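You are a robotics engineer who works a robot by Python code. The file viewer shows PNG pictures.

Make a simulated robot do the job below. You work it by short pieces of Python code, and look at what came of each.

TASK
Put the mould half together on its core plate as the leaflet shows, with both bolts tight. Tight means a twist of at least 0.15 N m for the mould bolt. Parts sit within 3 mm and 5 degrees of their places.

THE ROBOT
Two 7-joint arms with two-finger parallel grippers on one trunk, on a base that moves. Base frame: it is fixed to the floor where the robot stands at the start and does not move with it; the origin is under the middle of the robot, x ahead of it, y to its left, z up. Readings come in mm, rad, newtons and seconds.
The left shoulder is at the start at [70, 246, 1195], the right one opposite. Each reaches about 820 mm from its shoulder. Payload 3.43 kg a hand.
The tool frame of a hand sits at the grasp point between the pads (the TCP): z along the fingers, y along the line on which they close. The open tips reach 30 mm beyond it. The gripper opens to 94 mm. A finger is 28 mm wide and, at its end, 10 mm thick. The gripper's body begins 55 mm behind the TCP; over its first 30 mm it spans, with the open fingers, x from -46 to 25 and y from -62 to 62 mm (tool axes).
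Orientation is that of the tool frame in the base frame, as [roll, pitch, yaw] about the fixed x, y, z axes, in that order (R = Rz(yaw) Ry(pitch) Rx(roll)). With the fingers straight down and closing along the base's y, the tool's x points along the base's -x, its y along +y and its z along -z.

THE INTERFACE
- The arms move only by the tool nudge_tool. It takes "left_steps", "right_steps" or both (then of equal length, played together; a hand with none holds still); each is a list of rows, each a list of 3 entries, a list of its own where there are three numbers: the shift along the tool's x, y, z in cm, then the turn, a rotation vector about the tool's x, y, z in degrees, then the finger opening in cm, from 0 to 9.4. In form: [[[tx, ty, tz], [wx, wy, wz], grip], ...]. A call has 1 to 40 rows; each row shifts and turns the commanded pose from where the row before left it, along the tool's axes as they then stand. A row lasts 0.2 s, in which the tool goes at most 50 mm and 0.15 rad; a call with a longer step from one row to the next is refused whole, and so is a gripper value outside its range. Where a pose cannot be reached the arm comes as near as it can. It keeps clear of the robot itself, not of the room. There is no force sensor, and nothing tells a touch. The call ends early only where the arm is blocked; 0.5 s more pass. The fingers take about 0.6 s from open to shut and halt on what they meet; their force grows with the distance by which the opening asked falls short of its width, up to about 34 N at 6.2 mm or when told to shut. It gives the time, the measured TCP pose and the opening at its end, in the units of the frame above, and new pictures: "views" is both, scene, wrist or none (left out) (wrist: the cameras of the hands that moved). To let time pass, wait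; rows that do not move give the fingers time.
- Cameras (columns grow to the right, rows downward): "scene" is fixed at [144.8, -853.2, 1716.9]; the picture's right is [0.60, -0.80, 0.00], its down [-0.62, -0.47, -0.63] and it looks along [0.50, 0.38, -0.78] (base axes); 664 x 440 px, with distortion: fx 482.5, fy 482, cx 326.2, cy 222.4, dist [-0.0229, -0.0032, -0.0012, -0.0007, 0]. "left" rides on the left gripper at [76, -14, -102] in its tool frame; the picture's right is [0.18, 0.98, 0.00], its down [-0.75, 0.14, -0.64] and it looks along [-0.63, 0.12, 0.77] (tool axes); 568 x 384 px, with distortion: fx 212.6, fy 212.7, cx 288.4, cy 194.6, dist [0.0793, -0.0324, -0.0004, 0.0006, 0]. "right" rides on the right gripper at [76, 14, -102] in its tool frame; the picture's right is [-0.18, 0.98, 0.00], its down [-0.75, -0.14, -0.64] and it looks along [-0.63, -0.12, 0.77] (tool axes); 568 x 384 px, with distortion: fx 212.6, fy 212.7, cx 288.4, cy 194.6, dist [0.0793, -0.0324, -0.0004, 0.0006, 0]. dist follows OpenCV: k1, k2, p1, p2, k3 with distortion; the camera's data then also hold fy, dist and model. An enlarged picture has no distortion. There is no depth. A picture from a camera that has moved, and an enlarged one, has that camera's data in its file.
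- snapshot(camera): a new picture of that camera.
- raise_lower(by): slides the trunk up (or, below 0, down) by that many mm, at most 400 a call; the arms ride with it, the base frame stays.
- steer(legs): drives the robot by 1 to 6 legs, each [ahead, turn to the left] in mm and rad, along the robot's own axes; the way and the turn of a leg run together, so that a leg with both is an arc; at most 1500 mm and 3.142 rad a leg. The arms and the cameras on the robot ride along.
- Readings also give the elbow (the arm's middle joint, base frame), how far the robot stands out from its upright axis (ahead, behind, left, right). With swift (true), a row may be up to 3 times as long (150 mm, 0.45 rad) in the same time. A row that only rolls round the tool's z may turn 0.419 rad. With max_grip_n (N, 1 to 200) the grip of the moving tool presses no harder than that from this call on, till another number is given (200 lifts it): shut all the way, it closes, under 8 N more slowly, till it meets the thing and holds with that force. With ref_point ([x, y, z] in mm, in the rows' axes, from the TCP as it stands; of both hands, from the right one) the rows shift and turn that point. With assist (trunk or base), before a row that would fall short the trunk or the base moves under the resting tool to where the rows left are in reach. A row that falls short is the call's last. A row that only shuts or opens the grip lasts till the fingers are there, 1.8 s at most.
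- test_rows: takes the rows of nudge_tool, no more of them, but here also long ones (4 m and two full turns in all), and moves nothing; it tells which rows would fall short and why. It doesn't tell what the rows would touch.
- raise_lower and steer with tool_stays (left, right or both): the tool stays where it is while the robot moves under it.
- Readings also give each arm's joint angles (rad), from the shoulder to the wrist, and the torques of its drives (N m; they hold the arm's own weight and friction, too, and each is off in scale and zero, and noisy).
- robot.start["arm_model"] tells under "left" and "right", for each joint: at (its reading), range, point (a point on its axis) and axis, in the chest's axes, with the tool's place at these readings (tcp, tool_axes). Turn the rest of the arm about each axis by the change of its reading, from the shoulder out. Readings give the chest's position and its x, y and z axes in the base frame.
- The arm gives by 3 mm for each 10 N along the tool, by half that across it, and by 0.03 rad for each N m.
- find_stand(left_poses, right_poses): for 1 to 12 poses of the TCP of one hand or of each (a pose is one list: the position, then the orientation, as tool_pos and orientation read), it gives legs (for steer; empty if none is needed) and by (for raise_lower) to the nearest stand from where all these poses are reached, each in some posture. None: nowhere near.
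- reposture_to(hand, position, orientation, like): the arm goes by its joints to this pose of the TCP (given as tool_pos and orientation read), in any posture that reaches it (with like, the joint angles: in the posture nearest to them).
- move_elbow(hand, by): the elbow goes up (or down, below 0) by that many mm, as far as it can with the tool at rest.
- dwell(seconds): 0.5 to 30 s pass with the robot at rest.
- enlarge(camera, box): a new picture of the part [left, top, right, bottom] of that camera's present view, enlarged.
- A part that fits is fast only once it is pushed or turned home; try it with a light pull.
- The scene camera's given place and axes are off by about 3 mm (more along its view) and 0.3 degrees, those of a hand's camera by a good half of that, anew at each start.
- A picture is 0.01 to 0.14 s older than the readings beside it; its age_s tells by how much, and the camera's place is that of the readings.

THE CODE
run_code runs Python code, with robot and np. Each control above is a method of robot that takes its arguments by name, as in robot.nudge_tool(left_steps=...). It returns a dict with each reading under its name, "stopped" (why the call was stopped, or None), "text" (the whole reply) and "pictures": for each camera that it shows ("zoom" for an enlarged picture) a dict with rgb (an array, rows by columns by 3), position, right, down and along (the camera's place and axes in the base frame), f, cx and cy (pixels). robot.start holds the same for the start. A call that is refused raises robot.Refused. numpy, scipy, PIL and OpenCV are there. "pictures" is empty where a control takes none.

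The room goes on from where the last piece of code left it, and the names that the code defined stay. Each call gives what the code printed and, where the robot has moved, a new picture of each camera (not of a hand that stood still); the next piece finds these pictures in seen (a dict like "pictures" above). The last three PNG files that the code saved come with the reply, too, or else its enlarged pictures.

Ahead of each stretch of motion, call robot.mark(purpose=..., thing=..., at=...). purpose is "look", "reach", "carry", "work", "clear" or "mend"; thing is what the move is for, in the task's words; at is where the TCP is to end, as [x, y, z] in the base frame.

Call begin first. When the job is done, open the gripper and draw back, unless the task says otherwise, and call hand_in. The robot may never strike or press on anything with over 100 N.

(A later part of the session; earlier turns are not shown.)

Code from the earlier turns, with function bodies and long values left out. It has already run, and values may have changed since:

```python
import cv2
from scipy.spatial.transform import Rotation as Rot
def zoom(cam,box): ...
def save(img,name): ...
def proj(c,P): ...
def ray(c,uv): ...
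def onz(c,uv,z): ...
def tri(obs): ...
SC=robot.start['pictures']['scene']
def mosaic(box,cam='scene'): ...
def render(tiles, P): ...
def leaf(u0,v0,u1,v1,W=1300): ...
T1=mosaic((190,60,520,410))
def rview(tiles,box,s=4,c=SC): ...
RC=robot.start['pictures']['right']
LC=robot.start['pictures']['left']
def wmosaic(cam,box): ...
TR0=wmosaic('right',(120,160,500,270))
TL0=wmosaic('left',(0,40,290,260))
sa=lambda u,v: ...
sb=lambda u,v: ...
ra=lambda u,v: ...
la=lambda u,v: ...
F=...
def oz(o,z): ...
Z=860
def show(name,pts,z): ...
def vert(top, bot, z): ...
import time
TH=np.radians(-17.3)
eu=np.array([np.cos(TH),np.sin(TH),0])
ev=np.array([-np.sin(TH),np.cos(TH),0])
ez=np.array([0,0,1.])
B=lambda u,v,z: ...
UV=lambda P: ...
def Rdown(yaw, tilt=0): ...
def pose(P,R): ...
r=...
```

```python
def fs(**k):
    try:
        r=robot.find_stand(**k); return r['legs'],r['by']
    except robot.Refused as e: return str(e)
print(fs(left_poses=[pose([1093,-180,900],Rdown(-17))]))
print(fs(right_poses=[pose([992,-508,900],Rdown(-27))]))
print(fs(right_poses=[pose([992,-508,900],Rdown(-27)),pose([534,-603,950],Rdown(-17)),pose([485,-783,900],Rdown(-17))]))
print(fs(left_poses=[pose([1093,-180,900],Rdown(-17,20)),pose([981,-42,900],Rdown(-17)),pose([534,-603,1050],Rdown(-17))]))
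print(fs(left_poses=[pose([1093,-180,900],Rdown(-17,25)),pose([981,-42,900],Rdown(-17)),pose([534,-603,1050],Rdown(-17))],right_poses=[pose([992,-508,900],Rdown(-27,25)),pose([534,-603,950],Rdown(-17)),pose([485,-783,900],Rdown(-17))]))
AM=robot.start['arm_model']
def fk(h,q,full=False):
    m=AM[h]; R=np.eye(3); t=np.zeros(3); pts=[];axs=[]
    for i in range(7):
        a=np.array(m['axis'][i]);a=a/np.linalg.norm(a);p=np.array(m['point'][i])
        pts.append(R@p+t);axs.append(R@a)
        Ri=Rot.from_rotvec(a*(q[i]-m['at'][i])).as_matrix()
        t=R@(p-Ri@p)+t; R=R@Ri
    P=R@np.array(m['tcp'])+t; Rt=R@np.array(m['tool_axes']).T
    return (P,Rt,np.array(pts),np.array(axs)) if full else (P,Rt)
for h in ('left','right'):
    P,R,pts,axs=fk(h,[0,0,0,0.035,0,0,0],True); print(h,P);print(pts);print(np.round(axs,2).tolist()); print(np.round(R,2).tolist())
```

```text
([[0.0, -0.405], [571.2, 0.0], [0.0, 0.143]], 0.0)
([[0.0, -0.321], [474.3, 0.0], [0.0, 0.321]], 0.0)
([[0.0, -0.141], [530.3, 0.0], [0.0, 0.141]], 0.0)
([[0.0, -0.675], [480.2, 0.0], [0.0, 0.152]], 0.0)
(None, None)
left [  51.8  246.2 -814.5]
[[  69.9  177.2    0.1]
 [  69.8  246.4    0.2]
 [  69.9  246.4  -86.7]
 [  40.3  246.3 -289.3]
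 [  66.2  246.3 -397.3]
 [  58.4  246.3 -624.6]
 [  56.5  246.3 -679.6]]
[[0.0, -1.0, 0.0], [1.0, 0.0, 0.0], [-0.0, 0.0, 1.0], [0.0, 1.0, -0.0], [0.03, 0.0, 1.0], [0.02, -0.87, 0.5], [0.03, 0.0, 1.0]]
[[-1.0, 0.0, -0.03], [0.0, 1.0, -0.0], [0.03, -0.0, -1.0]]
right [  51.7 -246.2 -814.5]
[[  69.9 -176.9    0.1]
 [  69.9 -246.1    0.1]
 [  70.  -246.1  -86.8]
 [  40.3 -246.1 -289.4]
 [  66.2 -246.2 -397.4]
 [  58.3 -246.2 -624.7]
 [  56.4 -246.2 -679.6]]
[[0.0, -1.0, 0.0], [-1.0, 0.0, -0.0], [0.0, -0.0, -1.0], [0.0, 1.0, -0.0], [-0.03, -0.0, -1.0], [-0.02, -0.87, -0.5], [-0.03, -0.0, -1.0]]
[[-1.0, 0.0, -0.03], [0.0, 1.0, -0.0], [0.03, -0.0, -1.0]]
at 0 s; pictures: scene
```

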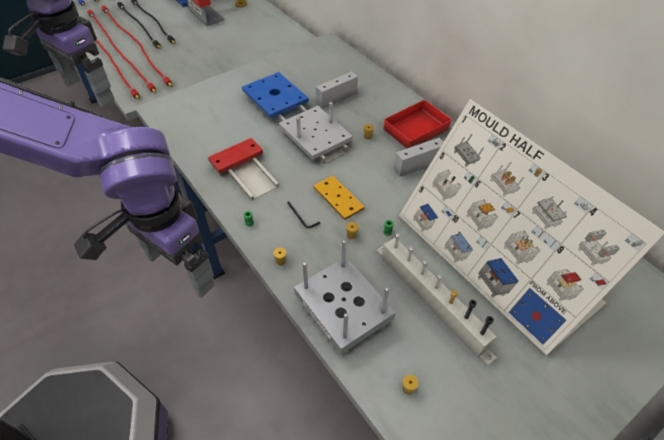

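```python
np.set_printoptions(precision=2,suppress=True,linewidth=170)
def RB(yaw,tilt=0): return Rdown(yaw+np.degrees(TH),tilt)
def ik(h,P,R,q0,it=60):
    q=np.array(q0,float); rg=np.array(AM[h]['range'])
    for i in range(it):
        p,Rt,pts,axs=fk(h,q,True)
        e=np.r_[(P-p)/300,Rot.from_matrix(R@Rt.T).as_rotvec()]
        if np.linalg.norm(e)<1e-4: break
        J=np.vstack([np.cross(axs,p-pts).T/300,axs.T])
        w=np.clip(np.minimum(q-rg[:,0],rg[:,1]-q)/0.4,0.02,1)
        dq=w*(J.T@np.linalg.solve((J*w)@J.T+1e-4*np.eye(6),e))
        dq*=min(1,0.2/np.abs(dq).max()); q=np.clip(q+dq,rg[:,0],rg[:,1])
    return q,np.linalg.norm(e)*300,pts
def simpath(h,stand,way,q0,zc=1195):
    u,v,hd=stand; O=B(u,v,zc); Rc=Rot.from_euler('z',hd,degrees=True).as_matrix()
    q=np.array(q0)
    for name,P,R in way:
        Pc_=Rc.T@(P-O); Rc_=Rc.T@R; p0,R0=fk(h,q)
        rv=Rot.from_matrix(Rc_@R0.T).as_rotvec()
        for s in np.linspace(0,1,9)[1:]:
            q,e,pts=ik(h,p0+s*(Pc_-p0),Rot.from_rotvec(rv*s).as_matrix()@R0,q)
        print(f'{name:9s} err {e:5.1f} reach {np.linalg.norm(pts[5]-pts[1]):4.0f}',q,'elbow',UV(Rc@pts[3]+O).round())
LW=[('insD',B(1063,-32,912),RB(0,0)),('core',B(709,-397,950),RB(-70)),('support',B(900,50,930),RB(-90)),('core',B(639,-417,1070),RB(-90)),
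('spB',B(1098,-190,925),RB(-10,15)),('coreR',B(689,-480,1080),RB(0,15)),('spA',B(1097,153,925),RB(0,15)),('coreL',B(689,-355,1080),RB(0,15)),
('red',B(735,92,903),RB(0)),('core',B(689,-417,1040),RB(0)),('blue',B(910,252,903),RB(-90)),('core',B(650,-417,1040),RB(-90))]
RW=[('insC',B(695,-604,912),RB(-30)),('core',B(669,-437,950),RB(0)),('insA',B(661,-236,912),RB(0)),('insB',B(826,-269,912),RB(0)),('spr1',B(659,-103,908),RB(0)),('spr2',B(898,-309,908),RB(0)),
('yellow',B(868,-162,891),RB(90)),('core',B(689,-417,1040),RB(0)),('pin1',B(850,-345,960),RB(0)),('bolt',B(850,-585,975),RB(0)),('core',B(689,-480,1130),RB(0))]
for st in [(400,-130,-40),(420,-170,-32)]:
    print(st,B(st[0],st[1],0))
    simpath('left',st,LW,robot.start['left_joint angles']); simpath('right',st,RW,robot.start['right_joint angles'])
```

```text
(400, -130, -40) [ 343.25 -243.07    0.  ]
insD      err   0.0 reach  522 [ 2.13  0.42  0.19  1.37 -0.27 -0.96  0.76] elbow [ 826.   82. 1311.]
core      err   0.0 reach  494 [ 2.2  -0.34  0.88  1.52 -0.43 -1.02  0.74] elbow [ 723. -125. 1336.]
support   err   0.0 reach  349 [ 2.7   0.79 -0.09  2.16 -0.94 -0.83 -0.41] elbow [ 744.  218. 1365.]
core      err   0.0 reach  498 [ 2.47 -0.35  1.1   1.5  -0.15 -1.28  0.51] elbow [ 672. -111. 1393.]
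spB       err   0.0 reach  558 [ 2.02 -0.    0.13  1.14 -0.11 -0.76  0.69] elbow [ 810.  -39. 1296.]
coreR     err   7.5 reach  560 [ 1.81 -0.4   1.57  1.12 -0.89 -2.06  2.61] elbow [ 734. -155. 1254.]
spA       err   0.0 reach  503 [ 1.33  1.35  1.62  1.47 -1.36 -1.36  0.95] elbow [ 749.  291. 1174.]
coreL     err   0.0 reach  438 [ 1.85  0.    1.57  1.79 -0.83 -2.04  2.85] elbow [ 805.  -63. 1276.]
red       err  96.6 reach  253 [ 1.17  2.05  1.41  2.51 -1.58 -1.4   1.51] elbow [ 571.  359. 1233.]
core      err   0.0 reach  505 [ 1.51 -0.14  1.72  1.46 -0.91 -2.13  2.72] elbow [ 794. -102. 1183.]
blue      err   0.0 reach  408 [ 0.69  1.92  1.95  1.92 -1.12 -1.23 -0.81] elbow [ 633.  345. 1258.]
core      err   0.0 reach  497 [ 1.33 -0.22  1.85  1.51 -0.93 -2.4   1.39] elbow [ 773. -119. 1137.]
insC      err   0.0 reach  404 [ 2.38 -0.02 -0.23  1.94  0.52 -0.56 -0.22] elbow [ 573. -470. 1385.]
core      err   0.0 reach  309 [ 2.71 -0.21  0.17  2.31  0.43 -0.45 -0.34] elbow [ 528. -379. 1439.]
insA      err   0.0 reach  340 [ 2.63 -0.4   0.76  2.19 -0.2  -0.38  0.82] elbow [ 555. -318. 1410.]
insB      err   0.0 reach  480 [ 2.29 -0.38  0.51  1.59 -0.05 -0.77  0.62] elbow [ 615. -354. 1349.]
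spr1      err   0.0 reach  415 [ 2.19 -0.4   1.07  1.89 -0.86 -0.88  1.76] elbow [ 623. -341. 1332.]
spr2      err   0.0 reach  542 [ 1.95 -0.15  0.68  1.24 -0.44 -1.09  0.81] elbow [ 644. -432. 1280.]
yellow    err   0.0 reach  557 [ 1.73 -0.31  1.01  1.14 -0.78 -1.3  -0.3 ] elbow [ 659. -385. 1221.]
core      err   0.0 reach  323 [ 2.74  0.43  0.5   2.26 -0.5  -1.    0.8 ] elbow [ 448. -534. 1432.]
pin1      err   0.0 reach  484 [ 2.2   0.    0.65  1.57 -0.42 -1.02  0.79] elbow [ 605. -463. 1347.]
bolt      err   0.0 reach  522 [ 2.14  0.42  0.52  1.37 -0.46 -1.21  0.37] elbow [ 552. -575. 1318.]
core      err   0.0 reach  356 [ 2.91  0.64  0.46  2.13 -0.33 -1.41  0.73] elbow [ 381. -564. 1423.]
(420, -170, -32) [ 350.45 -287.21    0.  ]
insD      err   0.0 reach  528 [ 2.09  0.34  0.26  1.33 -0.27 -0.98  0.72] elbow [ 818.   73. 1306.]
core      err   0.0 reach  478 [ 2.24 -0.38  0.96  1.6  -0.48 -1.    0.75] elbow [ 725. -130. 1342.]
support   err   0.0 reach  358 [ 2.61  0.67 -0.01  2.12 -0.85 -0.77 -0.56] elbow [ 732.  190. 1375.]
core      err   0.0 reach  480 [ 2.59 -0.39  1.18  1.59 -0.1  -1.21  0.43] elbow [ 656. -116. 1408.]
spB       err   0.0 reach  557 [ 2.04 -0.19  0.04  1.14  0.15 -0.74  0.5 ] elbow [ 795.  -70. 1297.]
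coreR     err  33.4 reach  542 [ 1.87 -0.4   1.57  1.25 -0.86 -2.    2.61] elbow [ 750. -147. 1270.]
spA       err   0.0 reach  515 [ 1.35  1.21  1.61  1.4  -1.36 -1.37  0.88] elbow [ 739.  270. 1168.]
coreL     err   0.0 reach  421 [ 1.9  -0.05  1.58  1.86 -0.83 -1.97  2.81] elbow [ 801.  -62. 1289.]
red       err  71.8 reach  253 [ 1.22  1.97  1.39  2.51 -1.55 -1.45  1.41] elbow [ 541.  340. 1219.]
core      err   0.0 reach  489 [ 1.56 -0.19  1.68  1.55 -0.89 -2.07  2.69] elbow [ 798. -101. 1195.]
blue      err   0.0 reach  425 [ 0.71  1.77  2.03  1.85 -1.14 -1.36 -0.82] elbow [ 613.  333. 1227.]
core      err   0.0 reach  479 [ 1.38 -0.27  1.78  1.59 -0.91 -2.32  1.36] elbow [ 782. -119. 1149.]
insC      err   0.0 reach  336 [ 2.5   0.06 -0.31  2.21  0.53 -0.38 -0.34] elbow [ 607. -501. 1409.]
core      err   5.5 reach  253 [ 2.81 -0.19  0.18  2.51  0.5  -0.32 -0.34] elbow [ 556. -399. 1454.]
insA      err   0.0 reach  317 [ 2.67 -0.4   0.84  2.28 -0.3  -0.32  1.1 ] elbow [ 589. -331. 1416.]
insB      err   0.0 reach  440 [ 2.37 -0.33  0.53  1.78 -0.13 -0.65  0.76] elbow [ 653. -375. 1369.]
spr1      err   0.0 reach  410 [ 2.16 -0.4   1.1   1.91 -0.9  -0.91  1.98] elbow [ 673. -349. 1326.]
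spr2      err   0.0 reach  497 [ 2.05 -0.03  0.67  1.51 -0.56 -0.97  0.99] elbow [ 690. -468. 1308.]
yellow    err   0.0 reach  528 [ 1.77 -0.2   1.01  1.33 -0.85 -1.24 -0.11] elbow [ 713. -416. 1236.]
core      err   0.0 reach  266 [ 2.84  0.59  0.49  2.47 -0.61 -1.05  1.08] elbow [ 482. -596. 1424.]
pin1      err   0.0 reach  435 [ 2.27  0.13  0.65  1.8  -0.57 -0.95  1.01] elbow [ 648. -506. 1365.]
bolt      err   0.0 reach  455 [ 2.34  0.65  0.41  1.71 -0.64 -1.13  0.56] elbow [ 568. -633. 1341.]
core      err   0.0 reach  297 [ 2.97  1.03  0.56  2.35 -0.43 -1.72  1.21] elbow [ 415. -672. 1350.]
at 0 s; pictures: none, as the robot has not moved
```

```python
def Rx(a): c,s=np.cos(a),np.sin(a); return np.array([[1,0,0],[0,c,-s],[0,s,c]])
def Ry(a): c,s=np.cos(a),np.sin(a); return np.array([[c,0,s],[0,1,0],[-s,0,c]])
def Rz(a): c,s=np.cos(a),np.sin(a); return np.array([[c,-s,0],[s,c,0],[0,0,1]])
wrap=lambda a:(a+np.pi)%(2*np.pi)-np.pi
E0=np.array([-29.6,0,-289.4]);W0=np.array([29.7,0,-334.6])
q4s=np.linspace(0.035,2.513,300); d4=np.array([np.linalg.norm(E0+Ry(a)@W0) for a in q4s])
def aik(h,P,R,psis=np.radians(np.arange(-10,131,10))):
    sg=1 if h=='left' else -1
    S=np.array([69.9,246.3*sg,0]); W=P-190*R[:,2]-S; d=np.linalg.norm(W)
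    if d>d4[0] or d<d4[-1]: return []
    q4=np.interp(-d,-d4,q4s); w0=E0+Ry(q4)@W0
    a=w0/d; b=E0-a*(E0@a); b/=np.linalg.norm(b); F0=np.stack([a,b,np.cross(a,b)],1)
    A=W/d; up=ez-A*A[2]; up/=np.linalg.norm(up); out=np.cross(up,A)*sg
    res=[]
    a6=np.array([0,-.866,.5*sg])
    for ps in psis:
        Bv=up*np.cos(ps)+out*np.sin(ps); Rs=np.stack([A,Bv,np.cross(A,Bv)],1)@F0.T
        e2=np.arcsin(-Rs[1,2]); e1=np.arctan2(Rs[0,2],Rs[2,2]); e3=np.arctan2(Rs[1,0],Rs[1,1])
        q1=-e1; q1=q1+2*np.pi if q1<-1.5 else q1
        M=(Rs@Ry(q4)).T@R@np.diag([-1,1,-1.])
        c6=(M[2,2]-.25)/.75
        if c6<-1: continue
        q6=-np.arccos(min(c6,1)); R6=Rot.from_rotvec(a6*q6).as_matrix()
        e5=np.arctan2(M[1,2],M[0,2])-np.arctan2(R6[1,2],R6[0,2]); N=(Rz(e5)@R6).T@M; e7=np.arctan2(N[1,0],N[0,0])
        res.append((np.degrees(ps),np.array([q1,sg*e2,sg*e3,q4,wrap(sg*e5),q6,wrap(sg*e7)])))
    return res
for h in('left','right'):
    P,R=fk(h,AM[h]['at']); print(h,np.array(AM[h]['at']))
    for ps,q in aik(h,P,R,np.radians([10,20,30,40])): print(ps,q,np.linalg.norm(fk(h,q)[0]-P))
def margin(h,q):
    rg=np.array(AM[h]['range']); m=np.minimum(q-rg[:,0],rg[:,1]-q); return min(m[:6].min(),abs(q[5])-0.15,1.45-q[1])
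def best(h,stand,P,R,zc=1195):
    u,v,hd=stand; O=B(u,v,zc); Rc=Rz(np.radians(hd))
    s=aik(h,Rc.T@(P-O),Rc.T@R)
    if not s: return -1,None,None
    k=max(s,key=lambda x:min(margin(h,x[1]),0.4)-0.001*abs(x[0]-40)); return margin(h,k[1]),k[0],k[1]
LW=[('insD',B(1063,-32,912),RB(0,0)),('support',B(900,50,930),RB(-90)),('core',B(639,-417,1070),RB(-90)),('core',B(639,-417,970),RB(-90)),
('spB',B(1098,-190,925),RB(-10,15)),('coreR',B(689,-480,1080),RB(0,15)),('spA',B(1097,153,925),RB(0,15)),('coreL',B(689,-355,1080),RB(0,15)),
('yellow',B(868,-162,891),RB(-90)),('spr1',B(659,-103,908),RB(-45)),('red',B(735,92,903),RB(0)),('core',B(689,-417,1040),RB(0)),('blue',B(910,252,903),RB(-90)),('core',B(650,-417,1040),RB(-90))]
RW=[('insC',B(695,-604,912),RB(-30)),('core',B(669,-437,950),RB(0)),('insA',B(661,-236,912),RB(0)),('spr2',B(898,-309,908),RB(0)),
('core',B(689,-417,1060),RB(0)),('pin1',B(850,-345,960),RB(0)),('pin1',B(850,-345,1060),RB(0)),('bolt',B(850,-585,975),RB(0)),('core',B(689,-480,1130),RB(0)),('core',B(689,-355,1130),RB(0))]
out=[]
for u in range(320,461,20):
  for v in range(-300,-39,40):
    for hd in range(-70,-24,10):
        st=(u,v,hd); m=[best('left',st,P,R)[0] for n,P,R in LW]+[best('right',st,P,R)[0] for n,P,R in RW]
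        out.append((min(m),np.mean(np.minimum(m,0.4)),st))
out.sort(reverse=True)
for o in out[:15]: print(o)
```

```text
left [ 2.57 -0.16  0.75  1.21  0.24 -1.7   1.28]
10.0 [ 2.62 -0.22  0.67  1.21  0.34 -1.68  1.21] 0.2960580763622163
20.0 [ 2.55 -0.14  0.79  1.21  0.19 -1.71  1.32] 0.29908031617580355
29.999999999999996 [ 2.47 -0.07  0.92  1.21  0.06 -1.76  1.42] 0.3000930736155912
40.0 [ 2.38 -0.01  1.06  1.21 -0.07 -1.82  1.53] 0.29908654896545084
right [ 2.96 -0.22 -0.78  2.13  0.67 -1.25 -0.58]
10.0 [ 3.24  0.13 -0.57  2.13  0.15 -1.22 -0.13] 0.3913175409528576
20.0 [ 3.32  0.27 -0.52  2.13 -0.01 -1.26  0.04] 0.36728895798388744
29.999999999999996 [ 3.41  0.41 -0.48  2.13 -0.15 -1.34  0.21] 0.3386694273749644
40.0 [ 3.49  0.55 -0.45  2.13 -0.27 -1.44  0.37] 0.30571466430189514
(np.float64(-0.1196113491413156), np.float64(0.30948490830401715), (340, -100, -40))
(np.float64(-0.21051932579571936), np.float64(0.2420224603824043), (380, -140, -30))
(-1, np.float64(0.31674081958838246), (340, -260, -30))
(-1, np.float64(0.31151567532627594), (360, -220, -40))
(-1, np.float64(0.30968179441092797), (340, -180, -40))
(-1, np.float64(0.30961830352451725), (340, -220, -40))
(-1, np.float64(0.30928026370513406), (340, -220, -30))
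(-1, np.float64(0.3064717615097212), (360, -260, -30))
(-1, np.float64(0.3060002806364237), (360, -300, -30))
(-1, np.float64(0.29953736235953665), (380, -260, -40))
(-1, np.float64(0.2964430227558265), (360, -260, -40))
(-1, np.float64(0.29606207557074815), (340, -140, -40))
(-1, np.float64(0.2943022690937163), (360, -220, -30))
(-1, np.float64(0.2934716244417678), (380, -300, -30))
(-1, np.float64(0.2918400067991523), (380, -260, -30))
at 0 s; pictures: none, as the robot has not moved
```

```python
LW=[('insD',B(1063,-32,912),RB(0,0)),('support',B(900,50,930),RB(-90)),('core',B(639,-417,1070),RB(-90)),('core',B(639,-417,970),RB(-90)),
('spB',B(1098,-190,915),RB(-10,25)),('coreR',B(689,-480,1070),RB(0,25)),('spA',B(1097,153,915),RB(0,25)),('coreL',B(689,-355,1070),RB(0,25)),
('yellow',B(868,-162,891),RB(-90)),('spr1',B(659,-103,908),RB(-45)),('red',B(735,92,903),RB(0)),('core',B(689,-417,1040),RB(0)),('blue',B(910,252,903),RB(-90)),('core',B(650,-417,1040),RB(-90))]
RW=[('insC',B(695,-604,912),RB(-30)),('core',B(669,-437,950),RB(0)),('insA',B(661,-236,912),RB(0)),('spr2',B(898,-309,908),RB(0)),('spr1',B(659,-103,908),RB(20)),('yellow',B(868,-162,891),RB(90)),
('core',B(689,-417,1060),RB(0)),('pin1',B(850,-345,960),RB(0)),('pin1',B(850,-345,1060),RB(0)),('bolt',B(850,-585,975),RB(0)),('core',B(689,-480,1130),RB(0)),('core',B(689,-355,1130),RB(0))]
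for st in [(340,-100,-40),(360,-160,-40),(350,-180,-35),(370,-140,-45)]:
    print(st,B(st[0],st[1],0))
    for h,W in(('left',LW),('right',RW)):
        for n,P,R in W:
            m,ps,q=best(h,st,P,R)
            O=B(st[0],st[1],1195); S=O+Rz(np.radians(st[2]))@np.array([70,246 if h=='left' else -246,0])
            print(f'  {h[0]} {n:8s} d {np.linalg.norm(P-190*R[:,2]-S):4.0f} m {m:5.2f}',None if ps is None else round(ps),q)
```

```text
(340, -100, -40) [ 294.88 -196.58    0.  ]
  l insD     d  586 m  0.87 40 [ 1.82  0.47  0.59  0.92 -0.43 -1.29  0.89]
  l support  d  410 m  0.50 40 [ 2.47  0.78  0.14  1.91 -0.82 -0.94 -0.45]
  l core     d  539 m  0.17 70 [ 1.89 -0.23  1.45  1.26 -0.65 -1.79  0.84]
  l core     d  537 m  0.18 90 [ 1.52 -0.22  1.52  1.28 -1.03 -1.83  0.91]
  l spB      d  598 m  0.58 40 [ 1.72  0.18  0.67  0.8  -0.88 -0.9   1.02]
  l coreR    d  592 m -0.13 70 [ 1.83 -0.53  1.42  0.86 -1.01 -1.95  2.4 ]
  l spA      d  531 m  0.48 40 [ 2.12  0.88  0.29  1.31 -1.04 -0.63  0.76]
  l coreL    d  470 m  0.36 80 [ 1.77 -0.04  1.55  1.64 -1.01 -2.15  2.8 ]
  l yellow   d  466 m  0.73 40 [ 2.04  0.33  0.6   1.66 -0.78 -0.95 -0.05]
  l spr1     d  276 m  0.08 40 [ 2.3   0.34  0.6   2.43 -1.3  -0.75  1.51]
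  l red      d  257 m  0.01 40 [ 2.85  0.85 -0.33  2.5  -1.42 -0.73  1.52]
  l core     d  552 m  0.21 80 [ 1.73 -0.19  1.5   1.18 -0.8  -1.86  2.35]
  l blue     d  449 m  0.44 10 [ 2.53  0.66 -0.5   1.74 -0.15 -0.66 -1.52]
  l core     d  540 m  0.19 80 [ 1.73 -0.21  1.51  1.26 -0.8  -1.85  0.88]
  r insC     d  469 m  0.77 40 [ 2.2   0.67  0.36  1.65 -0.73 -1.    0.84]
  r core     d  373 m  0.45 40 [ 2.37  0.51  0.49  2.06 -0.84 -0.94  0.82]
  r insA     d  382 m  0.44 40 [ 2.16  0.04  0.82  2.03 -0.95 -0.86  1.4 ]
  r spr2     d  598 m  0.36 90 [ 1.42 -0.04  1.5   0.8  -1.11 -1.7   0.97]
  r spr1     d  441 m  0.38 100 [ 1.3  -0.02  1.48  1.78 -1.26 -1.87  1.66]
  r yellow   d  601 m  0.09 90 [ 1.39 -0.31  1.44  0.76 -1.13 -1.67 -0.38]
  r core     d  388 m  0.40 40 [ 2.57  0.5   0.6   2.   -0.49 -1.22  0.8 ]
  r pin1     d  542 m  0.44 40 [ 1.99  0.04  0.76  1.24 -0.47 -1.25  0.77]
  r pin1     d  543 m  0.47 40 [ 2.16  0.07  0.83  1.24 -0.32 -1.47  0.82]
  r bolt     d  588 m  0.71 40 [ 1.9   0.31  0.64  0.89 -0.35 -1.43  0.29]
  r core     d  419 m  0.47 60 [ 2.5   0.79  0.82  1.87 -0.48 -1.69  0.91]
  r core     d  399 m  0.47 50 [ 2.5   0.54  0.95  1.96 -0.41 -1.54  1.11]
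(360, -160, -40) [ 296.13 -259.82    0.  ]
  l insD     d  556 m  0.82 40 [ 1.96  0.63  0.49  1.15 -0.51 -1.19  0.85]
  l support  d  388 m  0.40 10 [ 2.57  0.4  -0.28  2.   -0.22 -0.58 -1.16]
  l core     d  477 m  0.36 70 [ 1.93 -0.04  1.46  1.61 -0.68 -1.74  0.97]
  l core     d  474 m  0.36 90 [ 1.52 -0.04  1.51  1.62 -1.04 -1.83  1.07]
  l spB      d  555 m  0.63 40 [ 1.88  0.37  0.6   1.16 -1.07 -0.78  1.13]
  l coreR    d  530 m  0.11 70 [ 1.88 -0.29  1.45  1.32 -0.98 -1.99  2.64]
  l spA      d  521 m  0.44 40 [ 2.27  0.99  0.13  1.37 -1.01 -0.59  0.61]
  l coreL    d  408 m  0.44 50 [ 2.23  0.04  1.27  1.92 -0.89 -1.64  2.66]
  l yellow   d  419 m  0.64 40 [ 2.15  0.47  0.5   1.87 -0.92 -0.87 -0.03]
  l spr1     d  222 m -1.00 None None
  l red      d  244 m -1.00 None None
  l core     d  489 m  0.40 70 [ 1.88  0.    1.39  1.55 -0.75 -1.68  2.39]
  l blue     d  456 m  0.46 0 [ 2.51  0.64 -0.68  1.71  0.17 -0.66 -1.9 ]
  l core     d  476 m  0.38 80 [ 1.75 -0.02  1.52  1.61 -0.82 -1.82  1.02]
  r insC     d  422 m  0.65 40 [ 2.28  0.64  0.35  1.86 -0.84 -0.92  1.03]
  r core     d  345 m  0.34 40 [ 2.37  0.43  0.58  2.18 -0.9  -0.9   1.03]
  r insA     d  387 m  0.46 60 [ 1.9   0.06  1.07  2.   -1.11 -1.19  1.75]
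  r spr2     d  586 m  0.32 90 [ 1.42 -0.08  1.48  0.92 -1.12 -1.7   1.13]
  r spr1     d  463 m  0.20 110 [ 1.16 -0.2   1.53  1.67 -1.29 -2.03  1.79]
  r yellow   d  605 m -0.04 90 [ 1.38 -0.44  1.42  0.71 -1.13 -1.67 -0.29]
  r core     d  364 m  0.40 40 [ 2.56  0.45  0.73  2.1  -0.51 -1.2   0.98]
  r pin1     d  527 m  0.44 50 [ 1.94  0.04  0.94  1.34 -0.65 -1.32  1.02]
  r pin1     d  528 m  0.42 40 [ 2.19  0.01  0.89  1.33 -0.34 -1.43  0.95]
  r bolt     d  549 m  0.73 40 [ 2.03  0.33  0.63  1.2  -0.44 -1.3   0.44]
  r core     d  386 m  0.48 60 [ 2.48  0.77  0.93  2.01 -0.48 -1.67  1.09]
  r core     d  385 m  0.50 50 [ 2.46  0.47  1.09  2.01 -0.41 -1.53  1.29]
(350, -180, -35) [ 280.64 -275.94    0.  ]
  l insD     d  583 m  0.91 40 [ 1.84  0.51  0.58  0.95 -0.44 -1.28  0.78]
  l support  d  416 m  0.45 40 [ 2.52  0.82  0.07  1.89 -0.8  -0.95 -0.63]
  l core     d  478 m  0.33 70 [ 1.93 -0.07  1.47  1.6  -0.68 -1.74  0.9 ]
  l core     d  475 m  0.33 90 [ 1.52 -0.07  1.51  1.62 -1.04 -1.83  1.  ]
  l spB      d  578 m  0.66 40 [ 1.8   0.26  0.64  0.99 -0.95 -0.81  0.98]
  l coreR    d  528 m  0.08 70 [ 1.88 -0.32  1.46  1.33 -1.   -1.96  2.58]
  l spA      d  549 m  0.49 40 [ 2.06  0.89  0.33  1.2  -0.86 -0.64  0.48]
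  l coreL    d  408 m  0.42 50 [ 2.23  0.02  1.28  1.92 -0.92 -1.61  2.59]
  l yellow   d  439 m  0.73 40 [ 2.1   0.42  0.54  1.78 -0.86 -0.9  -0.12]
  l spr1     d  237 m -1.00 None None
  l red      d  271 m  0.05 30 [ 2.91  0.74 -0.51  2.45 -1.31 -0.56  1.13]
  l core     d  493 m  0.38 80 [ 1.75 -0.02  1.51  1.53 -0.81 -1.83  2.42]
  l blue     d  483 m  0.42 20 [ 2.55  0.84 -0.42  1.58 -0.33 -0.81 -1.48]
  l core     d  478 m  0.35 80 [ 1.75 -0.05  1.52  1.6  -0.82 -1.83  0.96]
  r insC     d  402 m  0.57 40 [ 2.35  0.7   0.27  1.95 -0.89 -0.89  1.11]
  r core     d  332 m  0.29 40 [ 2.4   0.46  0.55  2.22 -0.93 -0.89  1.12]
  r insA     d  388 m  0.40 50 [ 2.03  0.    0.98  2.   -1.04 -1.03  1.73]
  r spr2     d  579 m  0.40 90 [ 1.43  0.    1.49  0.98 -1.13 -1.7   1.2 ]
  r spr1     d  470 m  0.21 100 [ 1.3  -0.19  1.46  1.64 -1.25 -1.86  1.79]
  r yellow   d  604 m  0.02 90 [ 1.38 -0.38  1.43  0.73 -1.13 -1.67 -0.24]
  r core     d  352 m  0.36 40 [ 2.6   0.48  0.69  2.15 -0.52 -1.19  1.05]
  r pin1     d  518 m  0.43 40 [ 2.05  0.03  0.79  1.39 -0.52 -1.2   0.97]
  r pin1     d  519 m  0.47 40 [ 2.21  0.07  0.87  1.38 -0.35 -1.41  1.  ]
  r bolt     d  530 m  0.81 40 [ 2.09  0.41  0.58  1.32 -0.47 -1.26  0.49]
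  r core     d  372 m  0.41 60 [ 2.55  0.82  0.87  2.07 -0.47 -1.67  1.16]
  r core     d  378 m  0.47 50 [ 2.48  0.5   1.07  2.04 -0.41 -1.53  1.36]
(370, -140, -45) [ 311.63 -243.7     0.  ]
  l insD     d  531 m  0.72 40 [ 2.08  0.73  0.39  1.32 -0.58 -1.12  0.92]
  l support  d  362 m  0.36 -10 [ 2.51  0.13 -0.47  2.11  0.54 -0.51 -1.79]
  l core     d  476 m  0.39 70 [ 1.93 -0.01  1.45  1.61 -0.68 -1.74  1.03]
  l core     d  473 m  0.40 90 [ 1.52 -0.01  1.51  1.63 -1.04 -1.83  1.13]
  l spB      d  533 m  0.62 40 [ 1.95  0.47  0.55  1.3  -1.17 -0.77  1.27]
  l coreR    d  531 m  0.14 70 [ 1.87 -0.27  1.44  1.31 -0.95 -2.02  2.7 ]
  l spA      d  494 m  0.40 40 [ 2.51  1.05 -0.12  1.52 -1.15 -0.55  0.74]
  l coreL    d  408 m  0.40 40 [ 2.37 -0.    1.16  1.92 -0.81 -1.5   2.63]
  l yellow   d  399 m  0.56 40 [ 2.2   0.53  0.45  1.96 -0.97 -0.84  0.07]
  l spr1     d  210 m -1.00 None None
  l red      d  220 m -1.00 None None
  l core     d  485 m  0.41 60 [ 2.01  0.01  1.26  1.57 -0.66 -1.54  2.36]
  l blue     d  431 m  0.46 -10 [ 2.49  0.56 -0.84  1.82  0.5  -0.61 -2.19]
  l core     d  475 m  0.40 70 [ 1.89 -0.    1.4   1.62 -0.75 -1.67  0.98]
  r insC     d  444 m  0.75 40 [ 2.2   0.58  0.43  1.76 -0.79 -0.95  0.95]
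  r core     d  359 m  0.39 40 [ 2.33  0.4   0.62  2.12 -0.87 -0.92  0.94]
  r insA     d  388 m  0.45 60 [ 1.9   0.05  1.08  2.   -1.11 -1.19  1.68]
  r spr2     d  594 m  0.24 90 [ 1.42 -0.17  1.47  0.84 -1.11 -1.7   1.05]
  r spr1     d  457 m  0.19 110 [ 1.16 -0.21  1.51  1.7  -1.29 -2.03  1.75]
  r yellow   d  607 m -0.09 90 [ 1.37 -0.49  1.41  0.7  -1.13 -1.67 -0.35]
  r core     d  376 m  0.44 40 [ 2.53  0.41  0.76  2.05 -0.5  -1.21  0.9 ]
  r pin1     d  536 m  0.44 60 [ 1.83  0.04  1.09  1.28 -0.75 -1.44  1.04]
  r pin1     d  537 m  0.42 50 [ 2.08  0.02  1.05  1.28 -0.46 -1.55  1.  ]
  r bolt     d  568 m  0.64 40 [ 1.96  0.23  0.67  1.07 -0.4  -1.36  0.37]
  r core     d  402 m  0.40 50 [ 2.57  0.62  0.8   1.95 -0.41 -1.54  0.88]
  r core     d  393 m  0.39 40 [ 2.58  0.36  0.97  1.98 -0.31 -1.41  1.07]
at 0 s; pictures: none, as the robot has not moved
```

```python
z=zoom('right',[0,20,280,330])
print(onz(RC,[[12,54],[0,128],[50,130],[0,200]],860))
print(onz(RC,[[145,47],[186,76],[418,104],[450,104]],0))
```

```text
[[  231.08  -844.01   860.  ]
 [  324.66  -975.74   860.  ]
 [  346.83  -885.72   860.  ]
 [  469.73 -1150.86   860.  ]]
[[  271.66 -1116.28     0.  ]
 [  414.45  -988.06     0.  ]
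 [  780.55   200.33     0.  ]
 [  815.84   368.03     0.  ]]
at 0 s; pictures: 079_zoom.png
```

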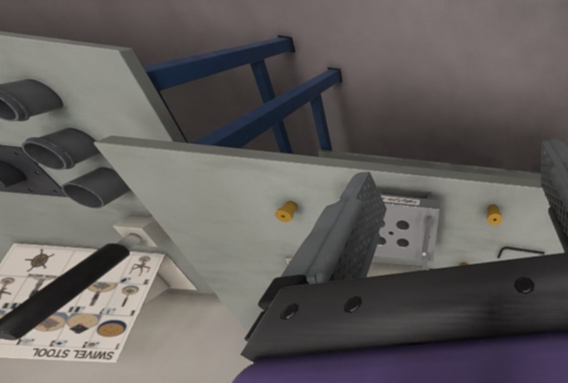

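```python
robot.mark(purpose='reach',thing='inserts',at=[263,-820,1145])
r=robot.steer(legs=[[0,-0.82],[389,0.135]])
print(r['text'])
```

```text
clock: 4.7
left_tool_pos: [635.0, -607.6, 1209.2]
left_orientation: [3.14, 0.002, 2.461]
left_width: 94.1
left_joint angles: [2.573, -0.162, 0.752, 1.206, 0.241, -1.695, 1.285]
left_joint torques: [17.98, 5.02, 0.84, -10.91, 0.06, 0.01, -0.22]
left_elbow: [586.2, -279.6, 1421.3]
right_tool_pos: [269.9, -819.1, 1146.6]
right_orientation: [3.139, 0.003, 2.463]
right_width: 94.0
right_joint angles: [2.96, -0.222, -0.775, 2.126, 0.672, -1.25, -0.574]
right_joint torques: [7.89, -3.14, -1.95, -6.21, 0.0, 0.11, -0.13]
right_elbow: [267.9, -513.0, 1475.1]
trunk travel left (down, up): [-775.0, 65.0]
robot x, y, heading: [285.6, -264.3, -0.677]
stands out: [539.0, 272.0, 309.0, 503.0]
chest position: [287.2, -266.7, 1194.3]
chest axes: [[0.778, -0.6282, 0.0019], [0.6282, 0.778, 0.0004], [-0.0017, 0.0009, 1.0]]
at 5 s; pictures: scene, right, left
```

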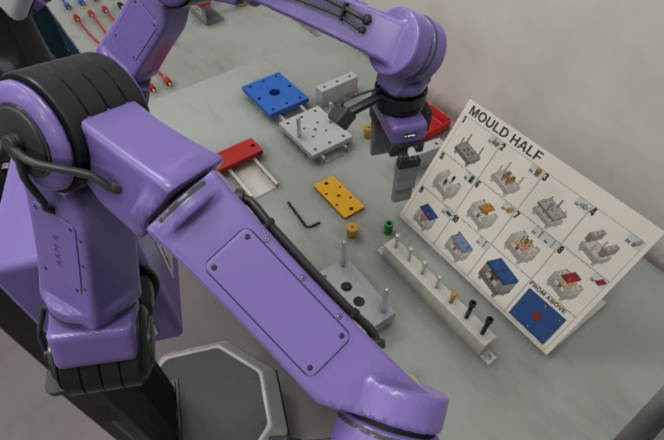

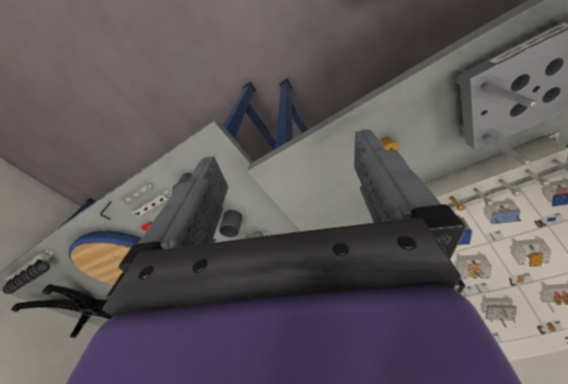

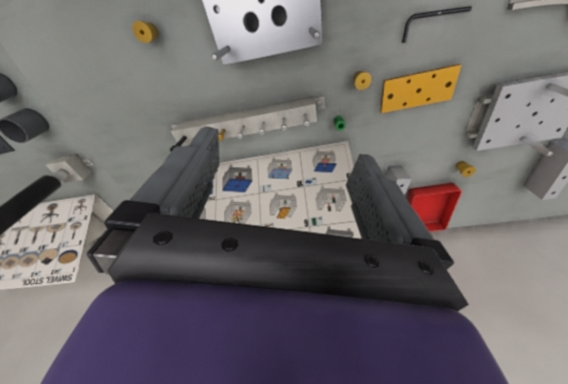

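```python
np.set_printoptions(precision=2,suppress=True,linewidth=170)
def Rof(o): return Rot.from_euler('xyz',o).as_matrix()
def camR(c):
    M=np.stack([c['right'],c['down'],c['along']],1); U,S,Vt=np.linalg.svd(M); return U@Vt
for rd,pics in((robot.start,robot.start['pictures']),(r,seen)):
    for h in('left','right'):
        R=Rof(rd[h+'_orientation']);P=np.array(rd[h+'_tool_pos']);c=pics[h]
        print(h,rd[h+'_orientation'],R.T@(c['position']-P),np.degrees(Rot.from_matrix(R.T@camR(c)).as_rotvec()))
t=time.time(); s=robot.snapshot(camera='left'); print(time.time()-t,s['text'],s.keys())
t=time.time(); TL1=wmosaic('left',(0,0,568,240)); TR1=wmosaic('right',(330,0,568,240)); print(time.time()-t,len(TL1))
LC1=seen['left'];RC1=seen['right'];RD1=r
save(rview(TL1,(120,0,568,230),3.5,LC1),'a.png')
save(rview(TR1,(340,0,568,240),5,RC1),'b.png')
```

```text
left [3.142, -0.001, -3.14] [  76.43  -14.02 -102.82] [-33.24 -27.62  76.08]
right [-3.141, 0.0, 3.14] [  75.42   13.12 -101.21] [-29.05 -34.89  96.04]
left [3.14, 0.002, 2.461] [  76.54  -16.3  -100.98] [-33.24 -27.67  75.9 ]
right [3.139, 0.003, 2.463] [  76.01   13.5  -101.99] [-28.8  -34.96  96.04]
0.39855122566223145 taken dict_keys(['stopped', 'text', 'taken', 'pictures'])
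19.435472011566162 35
at 5 s; pictures: a.png, b.png
```

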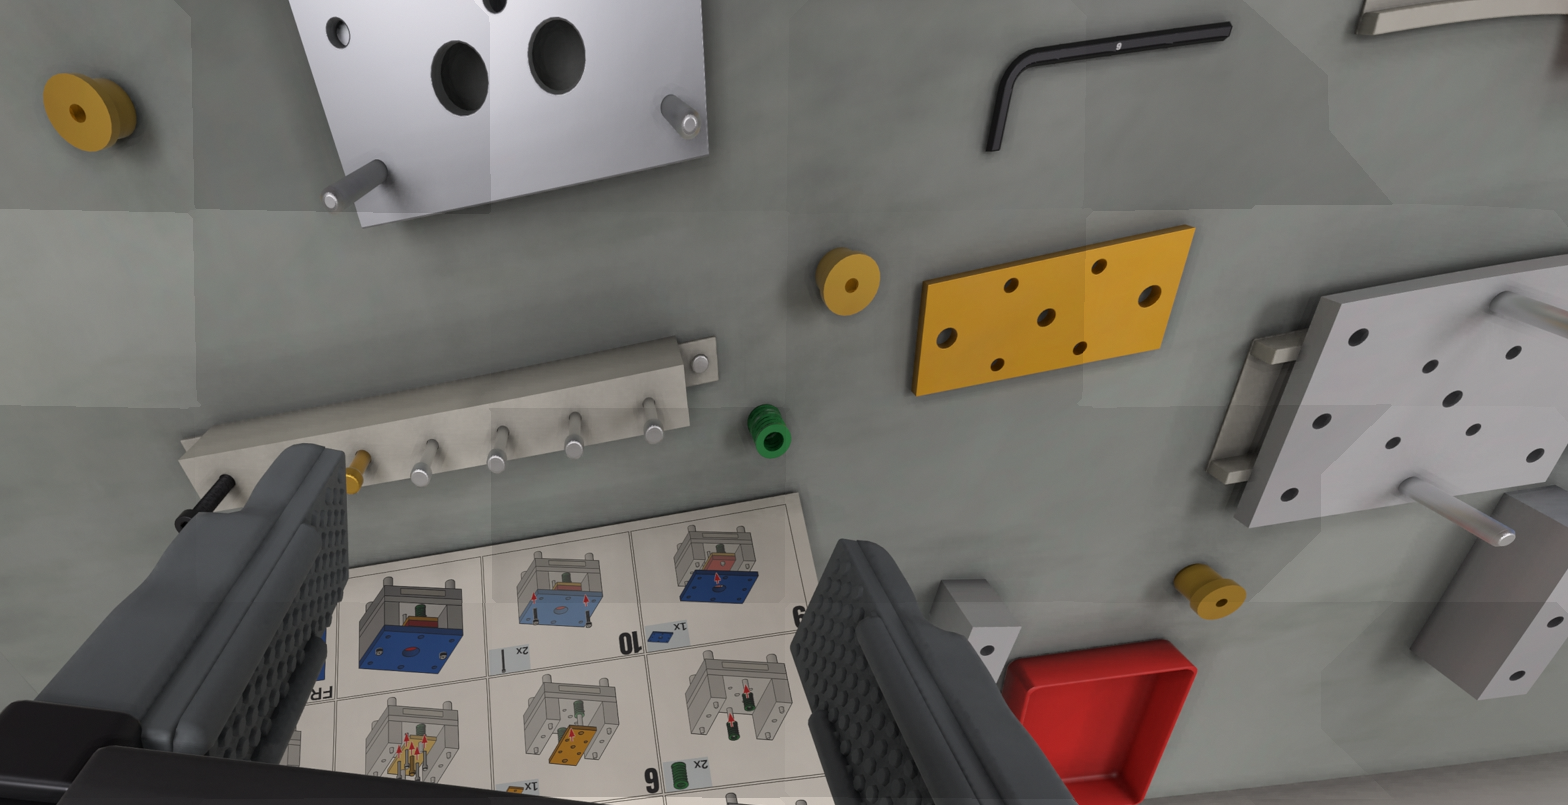

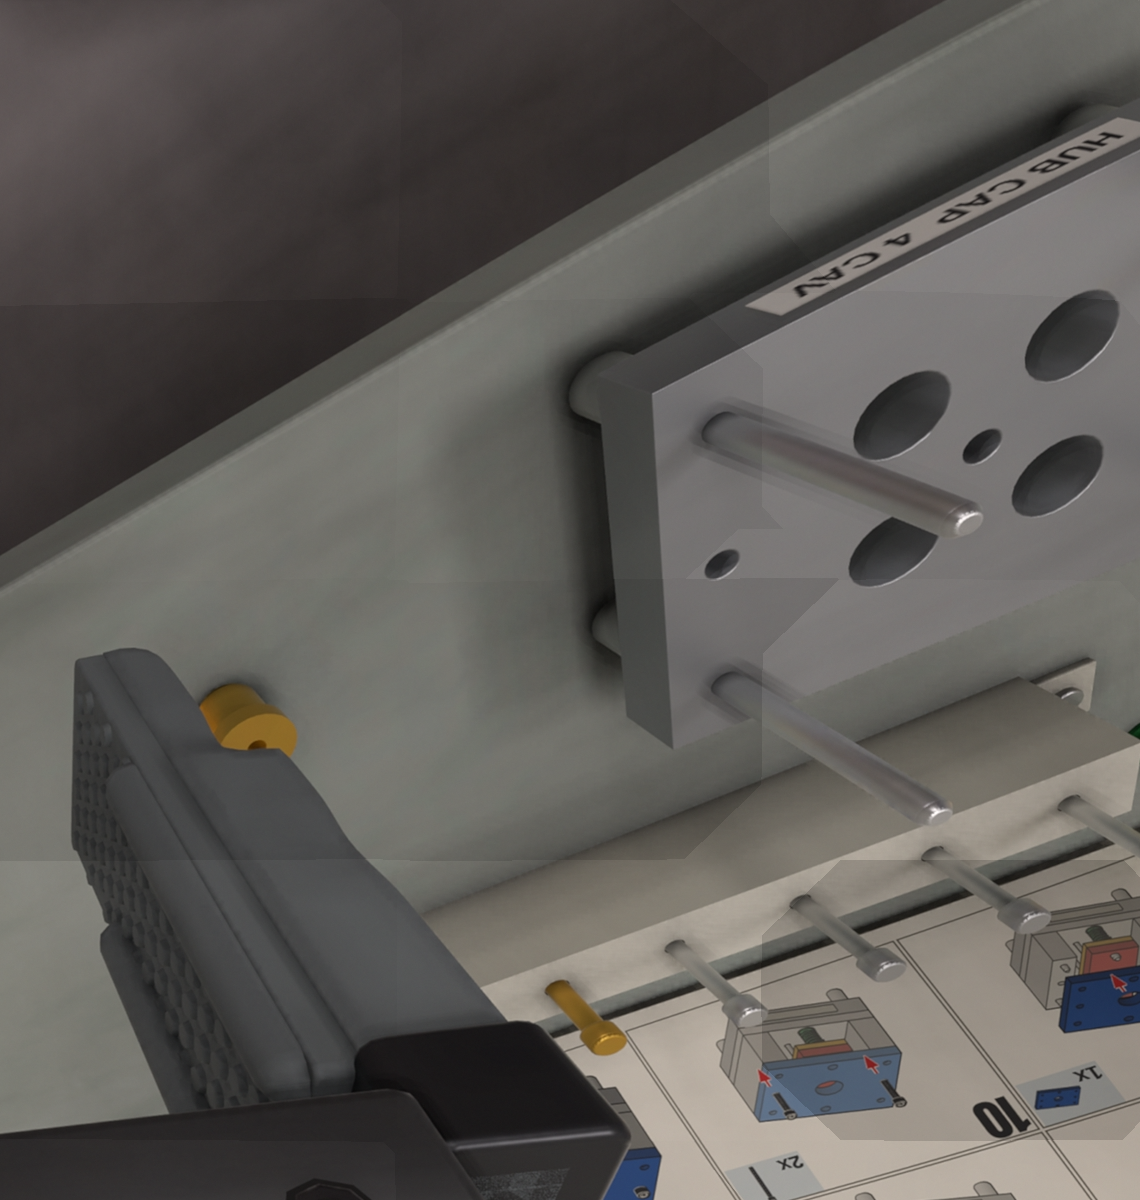

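```python
np.set_printoptions(precision=4,suppress=True,linewidth=170)
for a,b in((LC,RC),(LC1,RC1)):
    print(a['position'],b['position'],np.linalg.norm(a['position']-b['position']),camR(a)[2],camR(b)[2],Rot.from_matrix(camR(a).T@camR(b)).as_rotvec(),camR(a).T@(b['position']-a['position']))
for t in TL1[:3]+[s['pictures']['left']]: print(t['position'],t['along'])
np.set_printoptions(precision=2,suppress=True,linewidth=170)
```

```text
[ 410.7  -61.8 1309.5] [ 259.7 -427.5 1246.2] 400.67989717478963 [ 0.0003  0.6412 -0.7674] [ 0.0004  0.6426 -0.7662] [-0.002  -0.2379  0.2844] [-331.8656 -205.8483  -89.6441]
[ 565.  -572.1 1310. ] [ 218.8 -760.9 1248.4] 399.11707555553164 [ 0.0002  0.6444 -0.7647] [ 0.0007  0.6431 -0.7657] [ 0.0015 -0.2372  0.2826] [-330.6895 -203.933   -91.3798]
[ 565.  -572.1 1310. ] [ 0.567  -0.3062 -0.7647]
[ 565.  -572.1 1310. ] [ 0.567  -0.3062 -0.7647]
[ 565.  -572.1 1310. ] [ 0.567  -0.3062 -0.7647]
[ 565.  -572.1 1310. ] [ 0.567  -0.3062 -0.7647]
at 5 s; pictures: none, as the robot has not moved
```

```python
lib=r'''
from scipy.optimize import least_squares
from scipy.ndimage import map_coordinates, gaussian_filter
class View:
    def __init__(s,name,cam,pic,rd=None,tiles=None,live=False):
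        s.name=name;s.cam=cam;s.pic=pic;s.tiles=list(tiles or []);s.live=live;s.rd=rd
        s.R0=camR(pic);s.t0=np.array(pic['position'],float);s.R=s.R0.copy();s.t=s.t0.copy();s.obs={}
    def c(s,tile=None):
        d=dict(tile if tile is not None else s.pic); d['position']=s.t;d['right'],d['down'],d['along']=s.R.T; return d
    def tile(s,P,need=20):
        bestm=-1e9;bt=None
        for t in s.tiles:
            uv=proj(s.c(t),P)[0];h,w=t['rgb'].shape[:2]
            m=min(uv[0],w-uv[0],uv[1],h-uv[1])*np.dot(P-s.t,s.R[:,2])/t['f']
            if m>bestm: bestm,bt=m,t
        if s.live and bestm<need:
            H,W=s.pic['rgb'].shape[:2]; uv=proj(s.c(),P)[0]
            dep=np.dot(P-s.t,s.R[:,2]); hh=max(H/6,2*need*s.pic['f']/dep); hh=int(min(round(hh),H)); ww=int(round(hh*W/H))
            if dep>0 and -5<uv[0]<W+5 and -5<uv[1]<H+5:
                a=int(np.clip(uv[0]-ww/2,0,W-ww));b=int(np.clip(uv[1]-hh/2,0,H-hh))
                for t in s.tiles:
                    if t.get('box')==(a,b,ww): return t
                t=dict(zoom(s.cam,[a,b,a+ww,b+hh]));t['box']=(a,b,ww); s.tiles.append(t); return t
        return bt if bestm>0 else None
def find_circle(V,C,r,Rm=np.eye(3),search=3.,pol=1,rtol=0.15,arc=None):
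    C=np.asarray(C,float)
    half=r*1.35+search+0.5
    t=V.tile(C,half*0.9)
    if t is None: return None
    c=V.c(t); nat=np.dot(C-V.t,V.R[:,2])/t['f']; res=max(min(nat,r/14),half/130)
    N=int(half/res); g=np.arange(-N,N+1)*res; X,Y=np.meshgrid(g,g)
    P=C+X[...,None]*Rm[:,0]+Y[...,None]*Rm[:,1]
    uv=proj(c,P.reshape(-1,3)).reshape(*X.shape,2).astype(np.float32)
    im=cv2.remap(t['rgb'],uv[...,0],uv[...,1],cv2.INTER_CUBIC,borderMode=cv2.BORDER_REPLICATE)
    f=gaussian_filter(im.astype(np.float32),(0.8,0.8,0)); gy,gx=np.gradient(f,axis=(0,1))
    if pol!=0: Gx=gx.sum(2)*pol;Gy=gy.sum(2)*pol
    else:
        k=(gx**2+gy**2).argmax(2)[...,None]; Gx=np.take_along_axis(gx,k,2)[...,0]*2;Gy=np.take_along_axis(gy,k,2)[...,0]*2
    m=np.hypot(Gx,Gy); nx=Gx/(m+4);ny=Gy/(m+4)
    bs=-1e9
    for rr in np.linspace(1-rtol,1+rtol,7)*r/res:
        K=int(rr+4); kx,ky=np.meshgrid(np.arange(-K,K+1),np.arange(-K,K+1)); d=np.hypot(kx,ky)+1e-9
        w=np.exp(-(d-rr)**2/2/1.0)
        if arc is not None: w=w*(np.cos(np.arctan2(ky,kx)-arc[0])>np.cos(arc[1]))
        w/=w.sum(); F=lambda a,b:cv2.filter2D(a.astype(np.float32),-1,b.astype(np.float32))
        if pol!=0: S=F(nx,w*kx/d)+F(ny,w*ky/d)
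        else: S=F(nx*nx-ny*ny,w*(kx*kx-ky*ky)/d/d)+F(2*nx*ny,w*2*kx*ky/d/d)
        S[np.hypot(X,Y)>search]=-1e9
        i=np.unravel_index(S.argmax(),S.shape)
        if S[i]>bs: bs=S[i];p=np.array([i[1],i[0],rr],float)
    an=np.linspace(0,2*np.pi,96,endpoint=False) if arc is None else arc[0]+np.linspace(-arc[1],arc[1],72)
    for win in (3.5,2.5):
        ds=np.arange(-win,win+.01,0.125); xs=p[0]+np.outer(np.cos(an),p[2]+ds); ys=p[1]+np.outer(np.sin(an),p[2]+ds)
        G=map_coordinates(Gx,[ys,xs],order=3)*np.cos(an)[:,None]+map_coordinates(Gy,[ys,xs],order=3)*np.sin(an)[:,None]
        if pol==0: G=np.abs(G)
        j=G.argmax(1);a=np.arange(len(an)); ok=(G[a,j]>2.5)&(j>0)&(j<len(ds)-1)
        if ok.sum()<15: return dict(ok=False,im=im,frac=0,p=p,rms=9,r=0,C=C,res=res,e=np.zeros((0,2)))
        e=np.stack([xs[a,j],ys[a,j]],1)[ok]
        p=least_squares(lambda p:np.hypot(e[:,0]-p[0],e[:,1]-p[1])-p[2],p,loss='cauchy',f_scale=0.4).x
    d=np.hypot(e[:,0]-p[0],e[:,1]-p[1])-p[2]; inl=np.abs(d)<max(0.9,0.8*nat/res)
    Cf=C+(p[0]-N)*res*Rm[:,0]+(p[1]-N)*res*Rm[:,1]; q=V.R.T@(Cf-V.t)
    return dict(ok=True,C=Cf,r=p[2]*res,frac=inl.sum()/len(an),rms=np.sqrt(np.mean(d[inl]**2))*res if inl.any() else 9,xy=q[:2]/q[2],ang=p[2]*res/q[2],f=t['f'],im=im,p=p,res=res,e=e[inl])
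def sheet(items,name='sheet.png',S=150,cols=10):
    ims=[]
    for lab,o in items:
        k=S/o['im'].shape[0]; im=cv2.resize(o['im'],(S,S),interpolation=cv2.INTER_CUBIC).copy(); p=o['p']
        for a in np.linspace(0,6.283,24,endpoint=False):
            cv2.circle(im,(int(round((p[0]+.5+p[2]*np.cos(a))*k-.5)),int(round((p[1]+.5+p[2]*np.sin(a))*k-.5))),1,(0,255,255) if o.get('use',True) else (255,0,255),-1)
        cv2.putText(im,lab,(2,12),0,0.42,(255,255,255),1); cv2.putText(im,'%.2f r%.2f'%(o['frac'],o['r']),(2,S-4),0,0.42,(255,255,255),1); ims.append(im)
    cols=min(cols,len(ims))
    while len(ims)%cols: ims.append(np.zeros((S,S,3),np.uint8))
    save(np.vstack([np.hstack(ims[i:i+cols]) for i in range(0,len(ims),cols)]),name)
'''
open('lib1.py','w').write(lib); exec(lib)
def frame(c,deg): 
    return Rz(np.radians(deg)),np.array(c,float)
a_,b_,c_,d_,e_=44,62.7,20.8,20,50
cor=[('FL',-1,1),('BL',1,1),('BR',1,-1),('FR',-1,-1)]
MOD={'core':{**{'p'+n:((i*c_,j*d_,0),11.3) for n,i,j in cor},'c':((0,0,0),4.6),'bL':((0,b_,0),4.3),'bR':((0,-b_,0),4.3)},
'sup':{**{'h'+n:((i*a_,j*b_,0),4.5) for n,i,j in cor},**{'e'+n:((i*c_,j*d_,0),3.6) for n,i,j in cor},'c':((0,0,0),4.6),'bL':((0,b_,0),4.5),'bR':((0,-b_,0),4.5)},
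'blue':{**{'h'+n:((i*a_,j*b_,0),4.5) for n,i,j in cor},'c':((0,0,0),15.8),'bL':((0,b_,0),4.5),'bR':((0,-b_,0),4.5),'gF':((-e_,0,0),5.5),'gB':((e_,0,0),5.5)},
'yel':{**{'e'+n:((i*c_,j*d_,0),3.6) for n,i,j in cor},'c':((0,0,0),4.6),'gF':((-e_,0,0),5.4),'gB':((e_,0,0),5.4)},
'red':{'gF':((-e_,0,0),5.4),'gB':((e_,0,0),5.4)},
'spA':{'F':((-a_,0,0),4.5),'M':((0,0,0),4.5),'B':((a_,0,0),4.5)},
'spB':{'F':((-a_,0,0),4.5),'M':((0,0,0),4.5),'B':((a_,0,0),4.5)}}
for k in 'ABCD': MOD['ins'+k]={'h':((0,0,0),3.4)}
for k in '12': MOD['spr'+k]={'h':((0,0,0),5.5)}
POSE={'core':frame([534.2,-602.8,918],-18.25),'sup':frame([921.7,-234,885],-17.1),'blue':frame([981.5,-41.7,885],-17.2),
'yel':frame(oz(sa(789,747),867),-17.6-90),'red':frame((oz(sa(124.5,557),885)+oz(sa(316.5,470),885))/2,-17),'spA':frame([1093.2,-179.8,916],-17.4),'spB':frame([992,-508.3,916],-27.5),
'insA':frame(oz(sb(246,345),892),0),'insB':frame(oz(sb(644,201.5),892),0),'insC':frame(oz(sb(965,1057),892),0),'insD':frame([1005.9,-346.3,892],0),
'spr1':frame(oz(sb(70.5,133),890),0),'spr2':frame(oz(sb(847,183),890),0)}
def W(o,k): R,t=POSE[o]; return R@np.array(MOD[o][k][0],float)+t
def observe(V,objs,search=3.,minfrac=0.6,rtol=0.15):
    items=[]
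    for o in objs:
        for k in MOD[o]:
            P=W(o,k)
            if np.dot(P-V.t,V.R[:,2])<30: continue
            f=find_circle(V,P,MOD[o][k][1],POSE[o][0],search,rtol=rtol)
            if f is None: continue
            f['use']=f['ok'] and f['frac']>=minfrac
            if f['use']: V.obs[(o,k)]=f
            items.append((o+'.'+k,f))
    return items
VS=View('S0','scene',SC,tiles=T1)
it=observe(VS,list(MOD)); sheet(it)
```

```text
at 5 s; pictures: sheet.png
```

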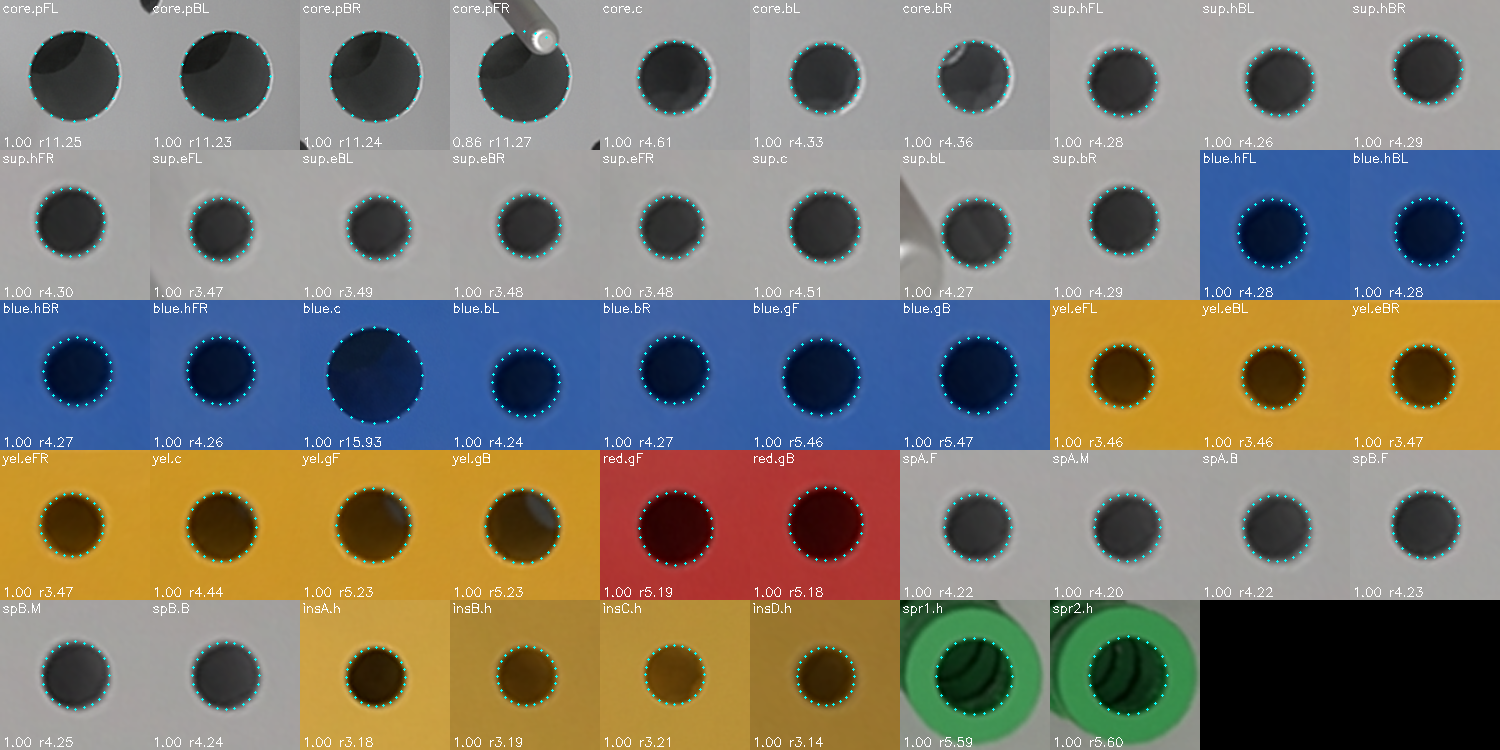

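```python
VL0=View('L0','left',LC,robot.start,TL0);VR0=View('R0','right',RC,robot.start,TR0)
VL1=View('L1','left',LC1,RD1,TL1);VR1=View('R1','right',RC1,RD1,TR1)
it=[]
it+=observe(VL0,['yel','red','insA','insB','spr1','spr2','spB'],9)
it+=observe(VR0,['core','insA','insC'],9)
it+=observe(VL1,['core','yel','sup','insB','insC','insD','spr2','spA','spB'],9)
it+=observe(VR1,['core'],9)
sheet(it)
```

```text
at 5 s; pictures: sheet.png
```

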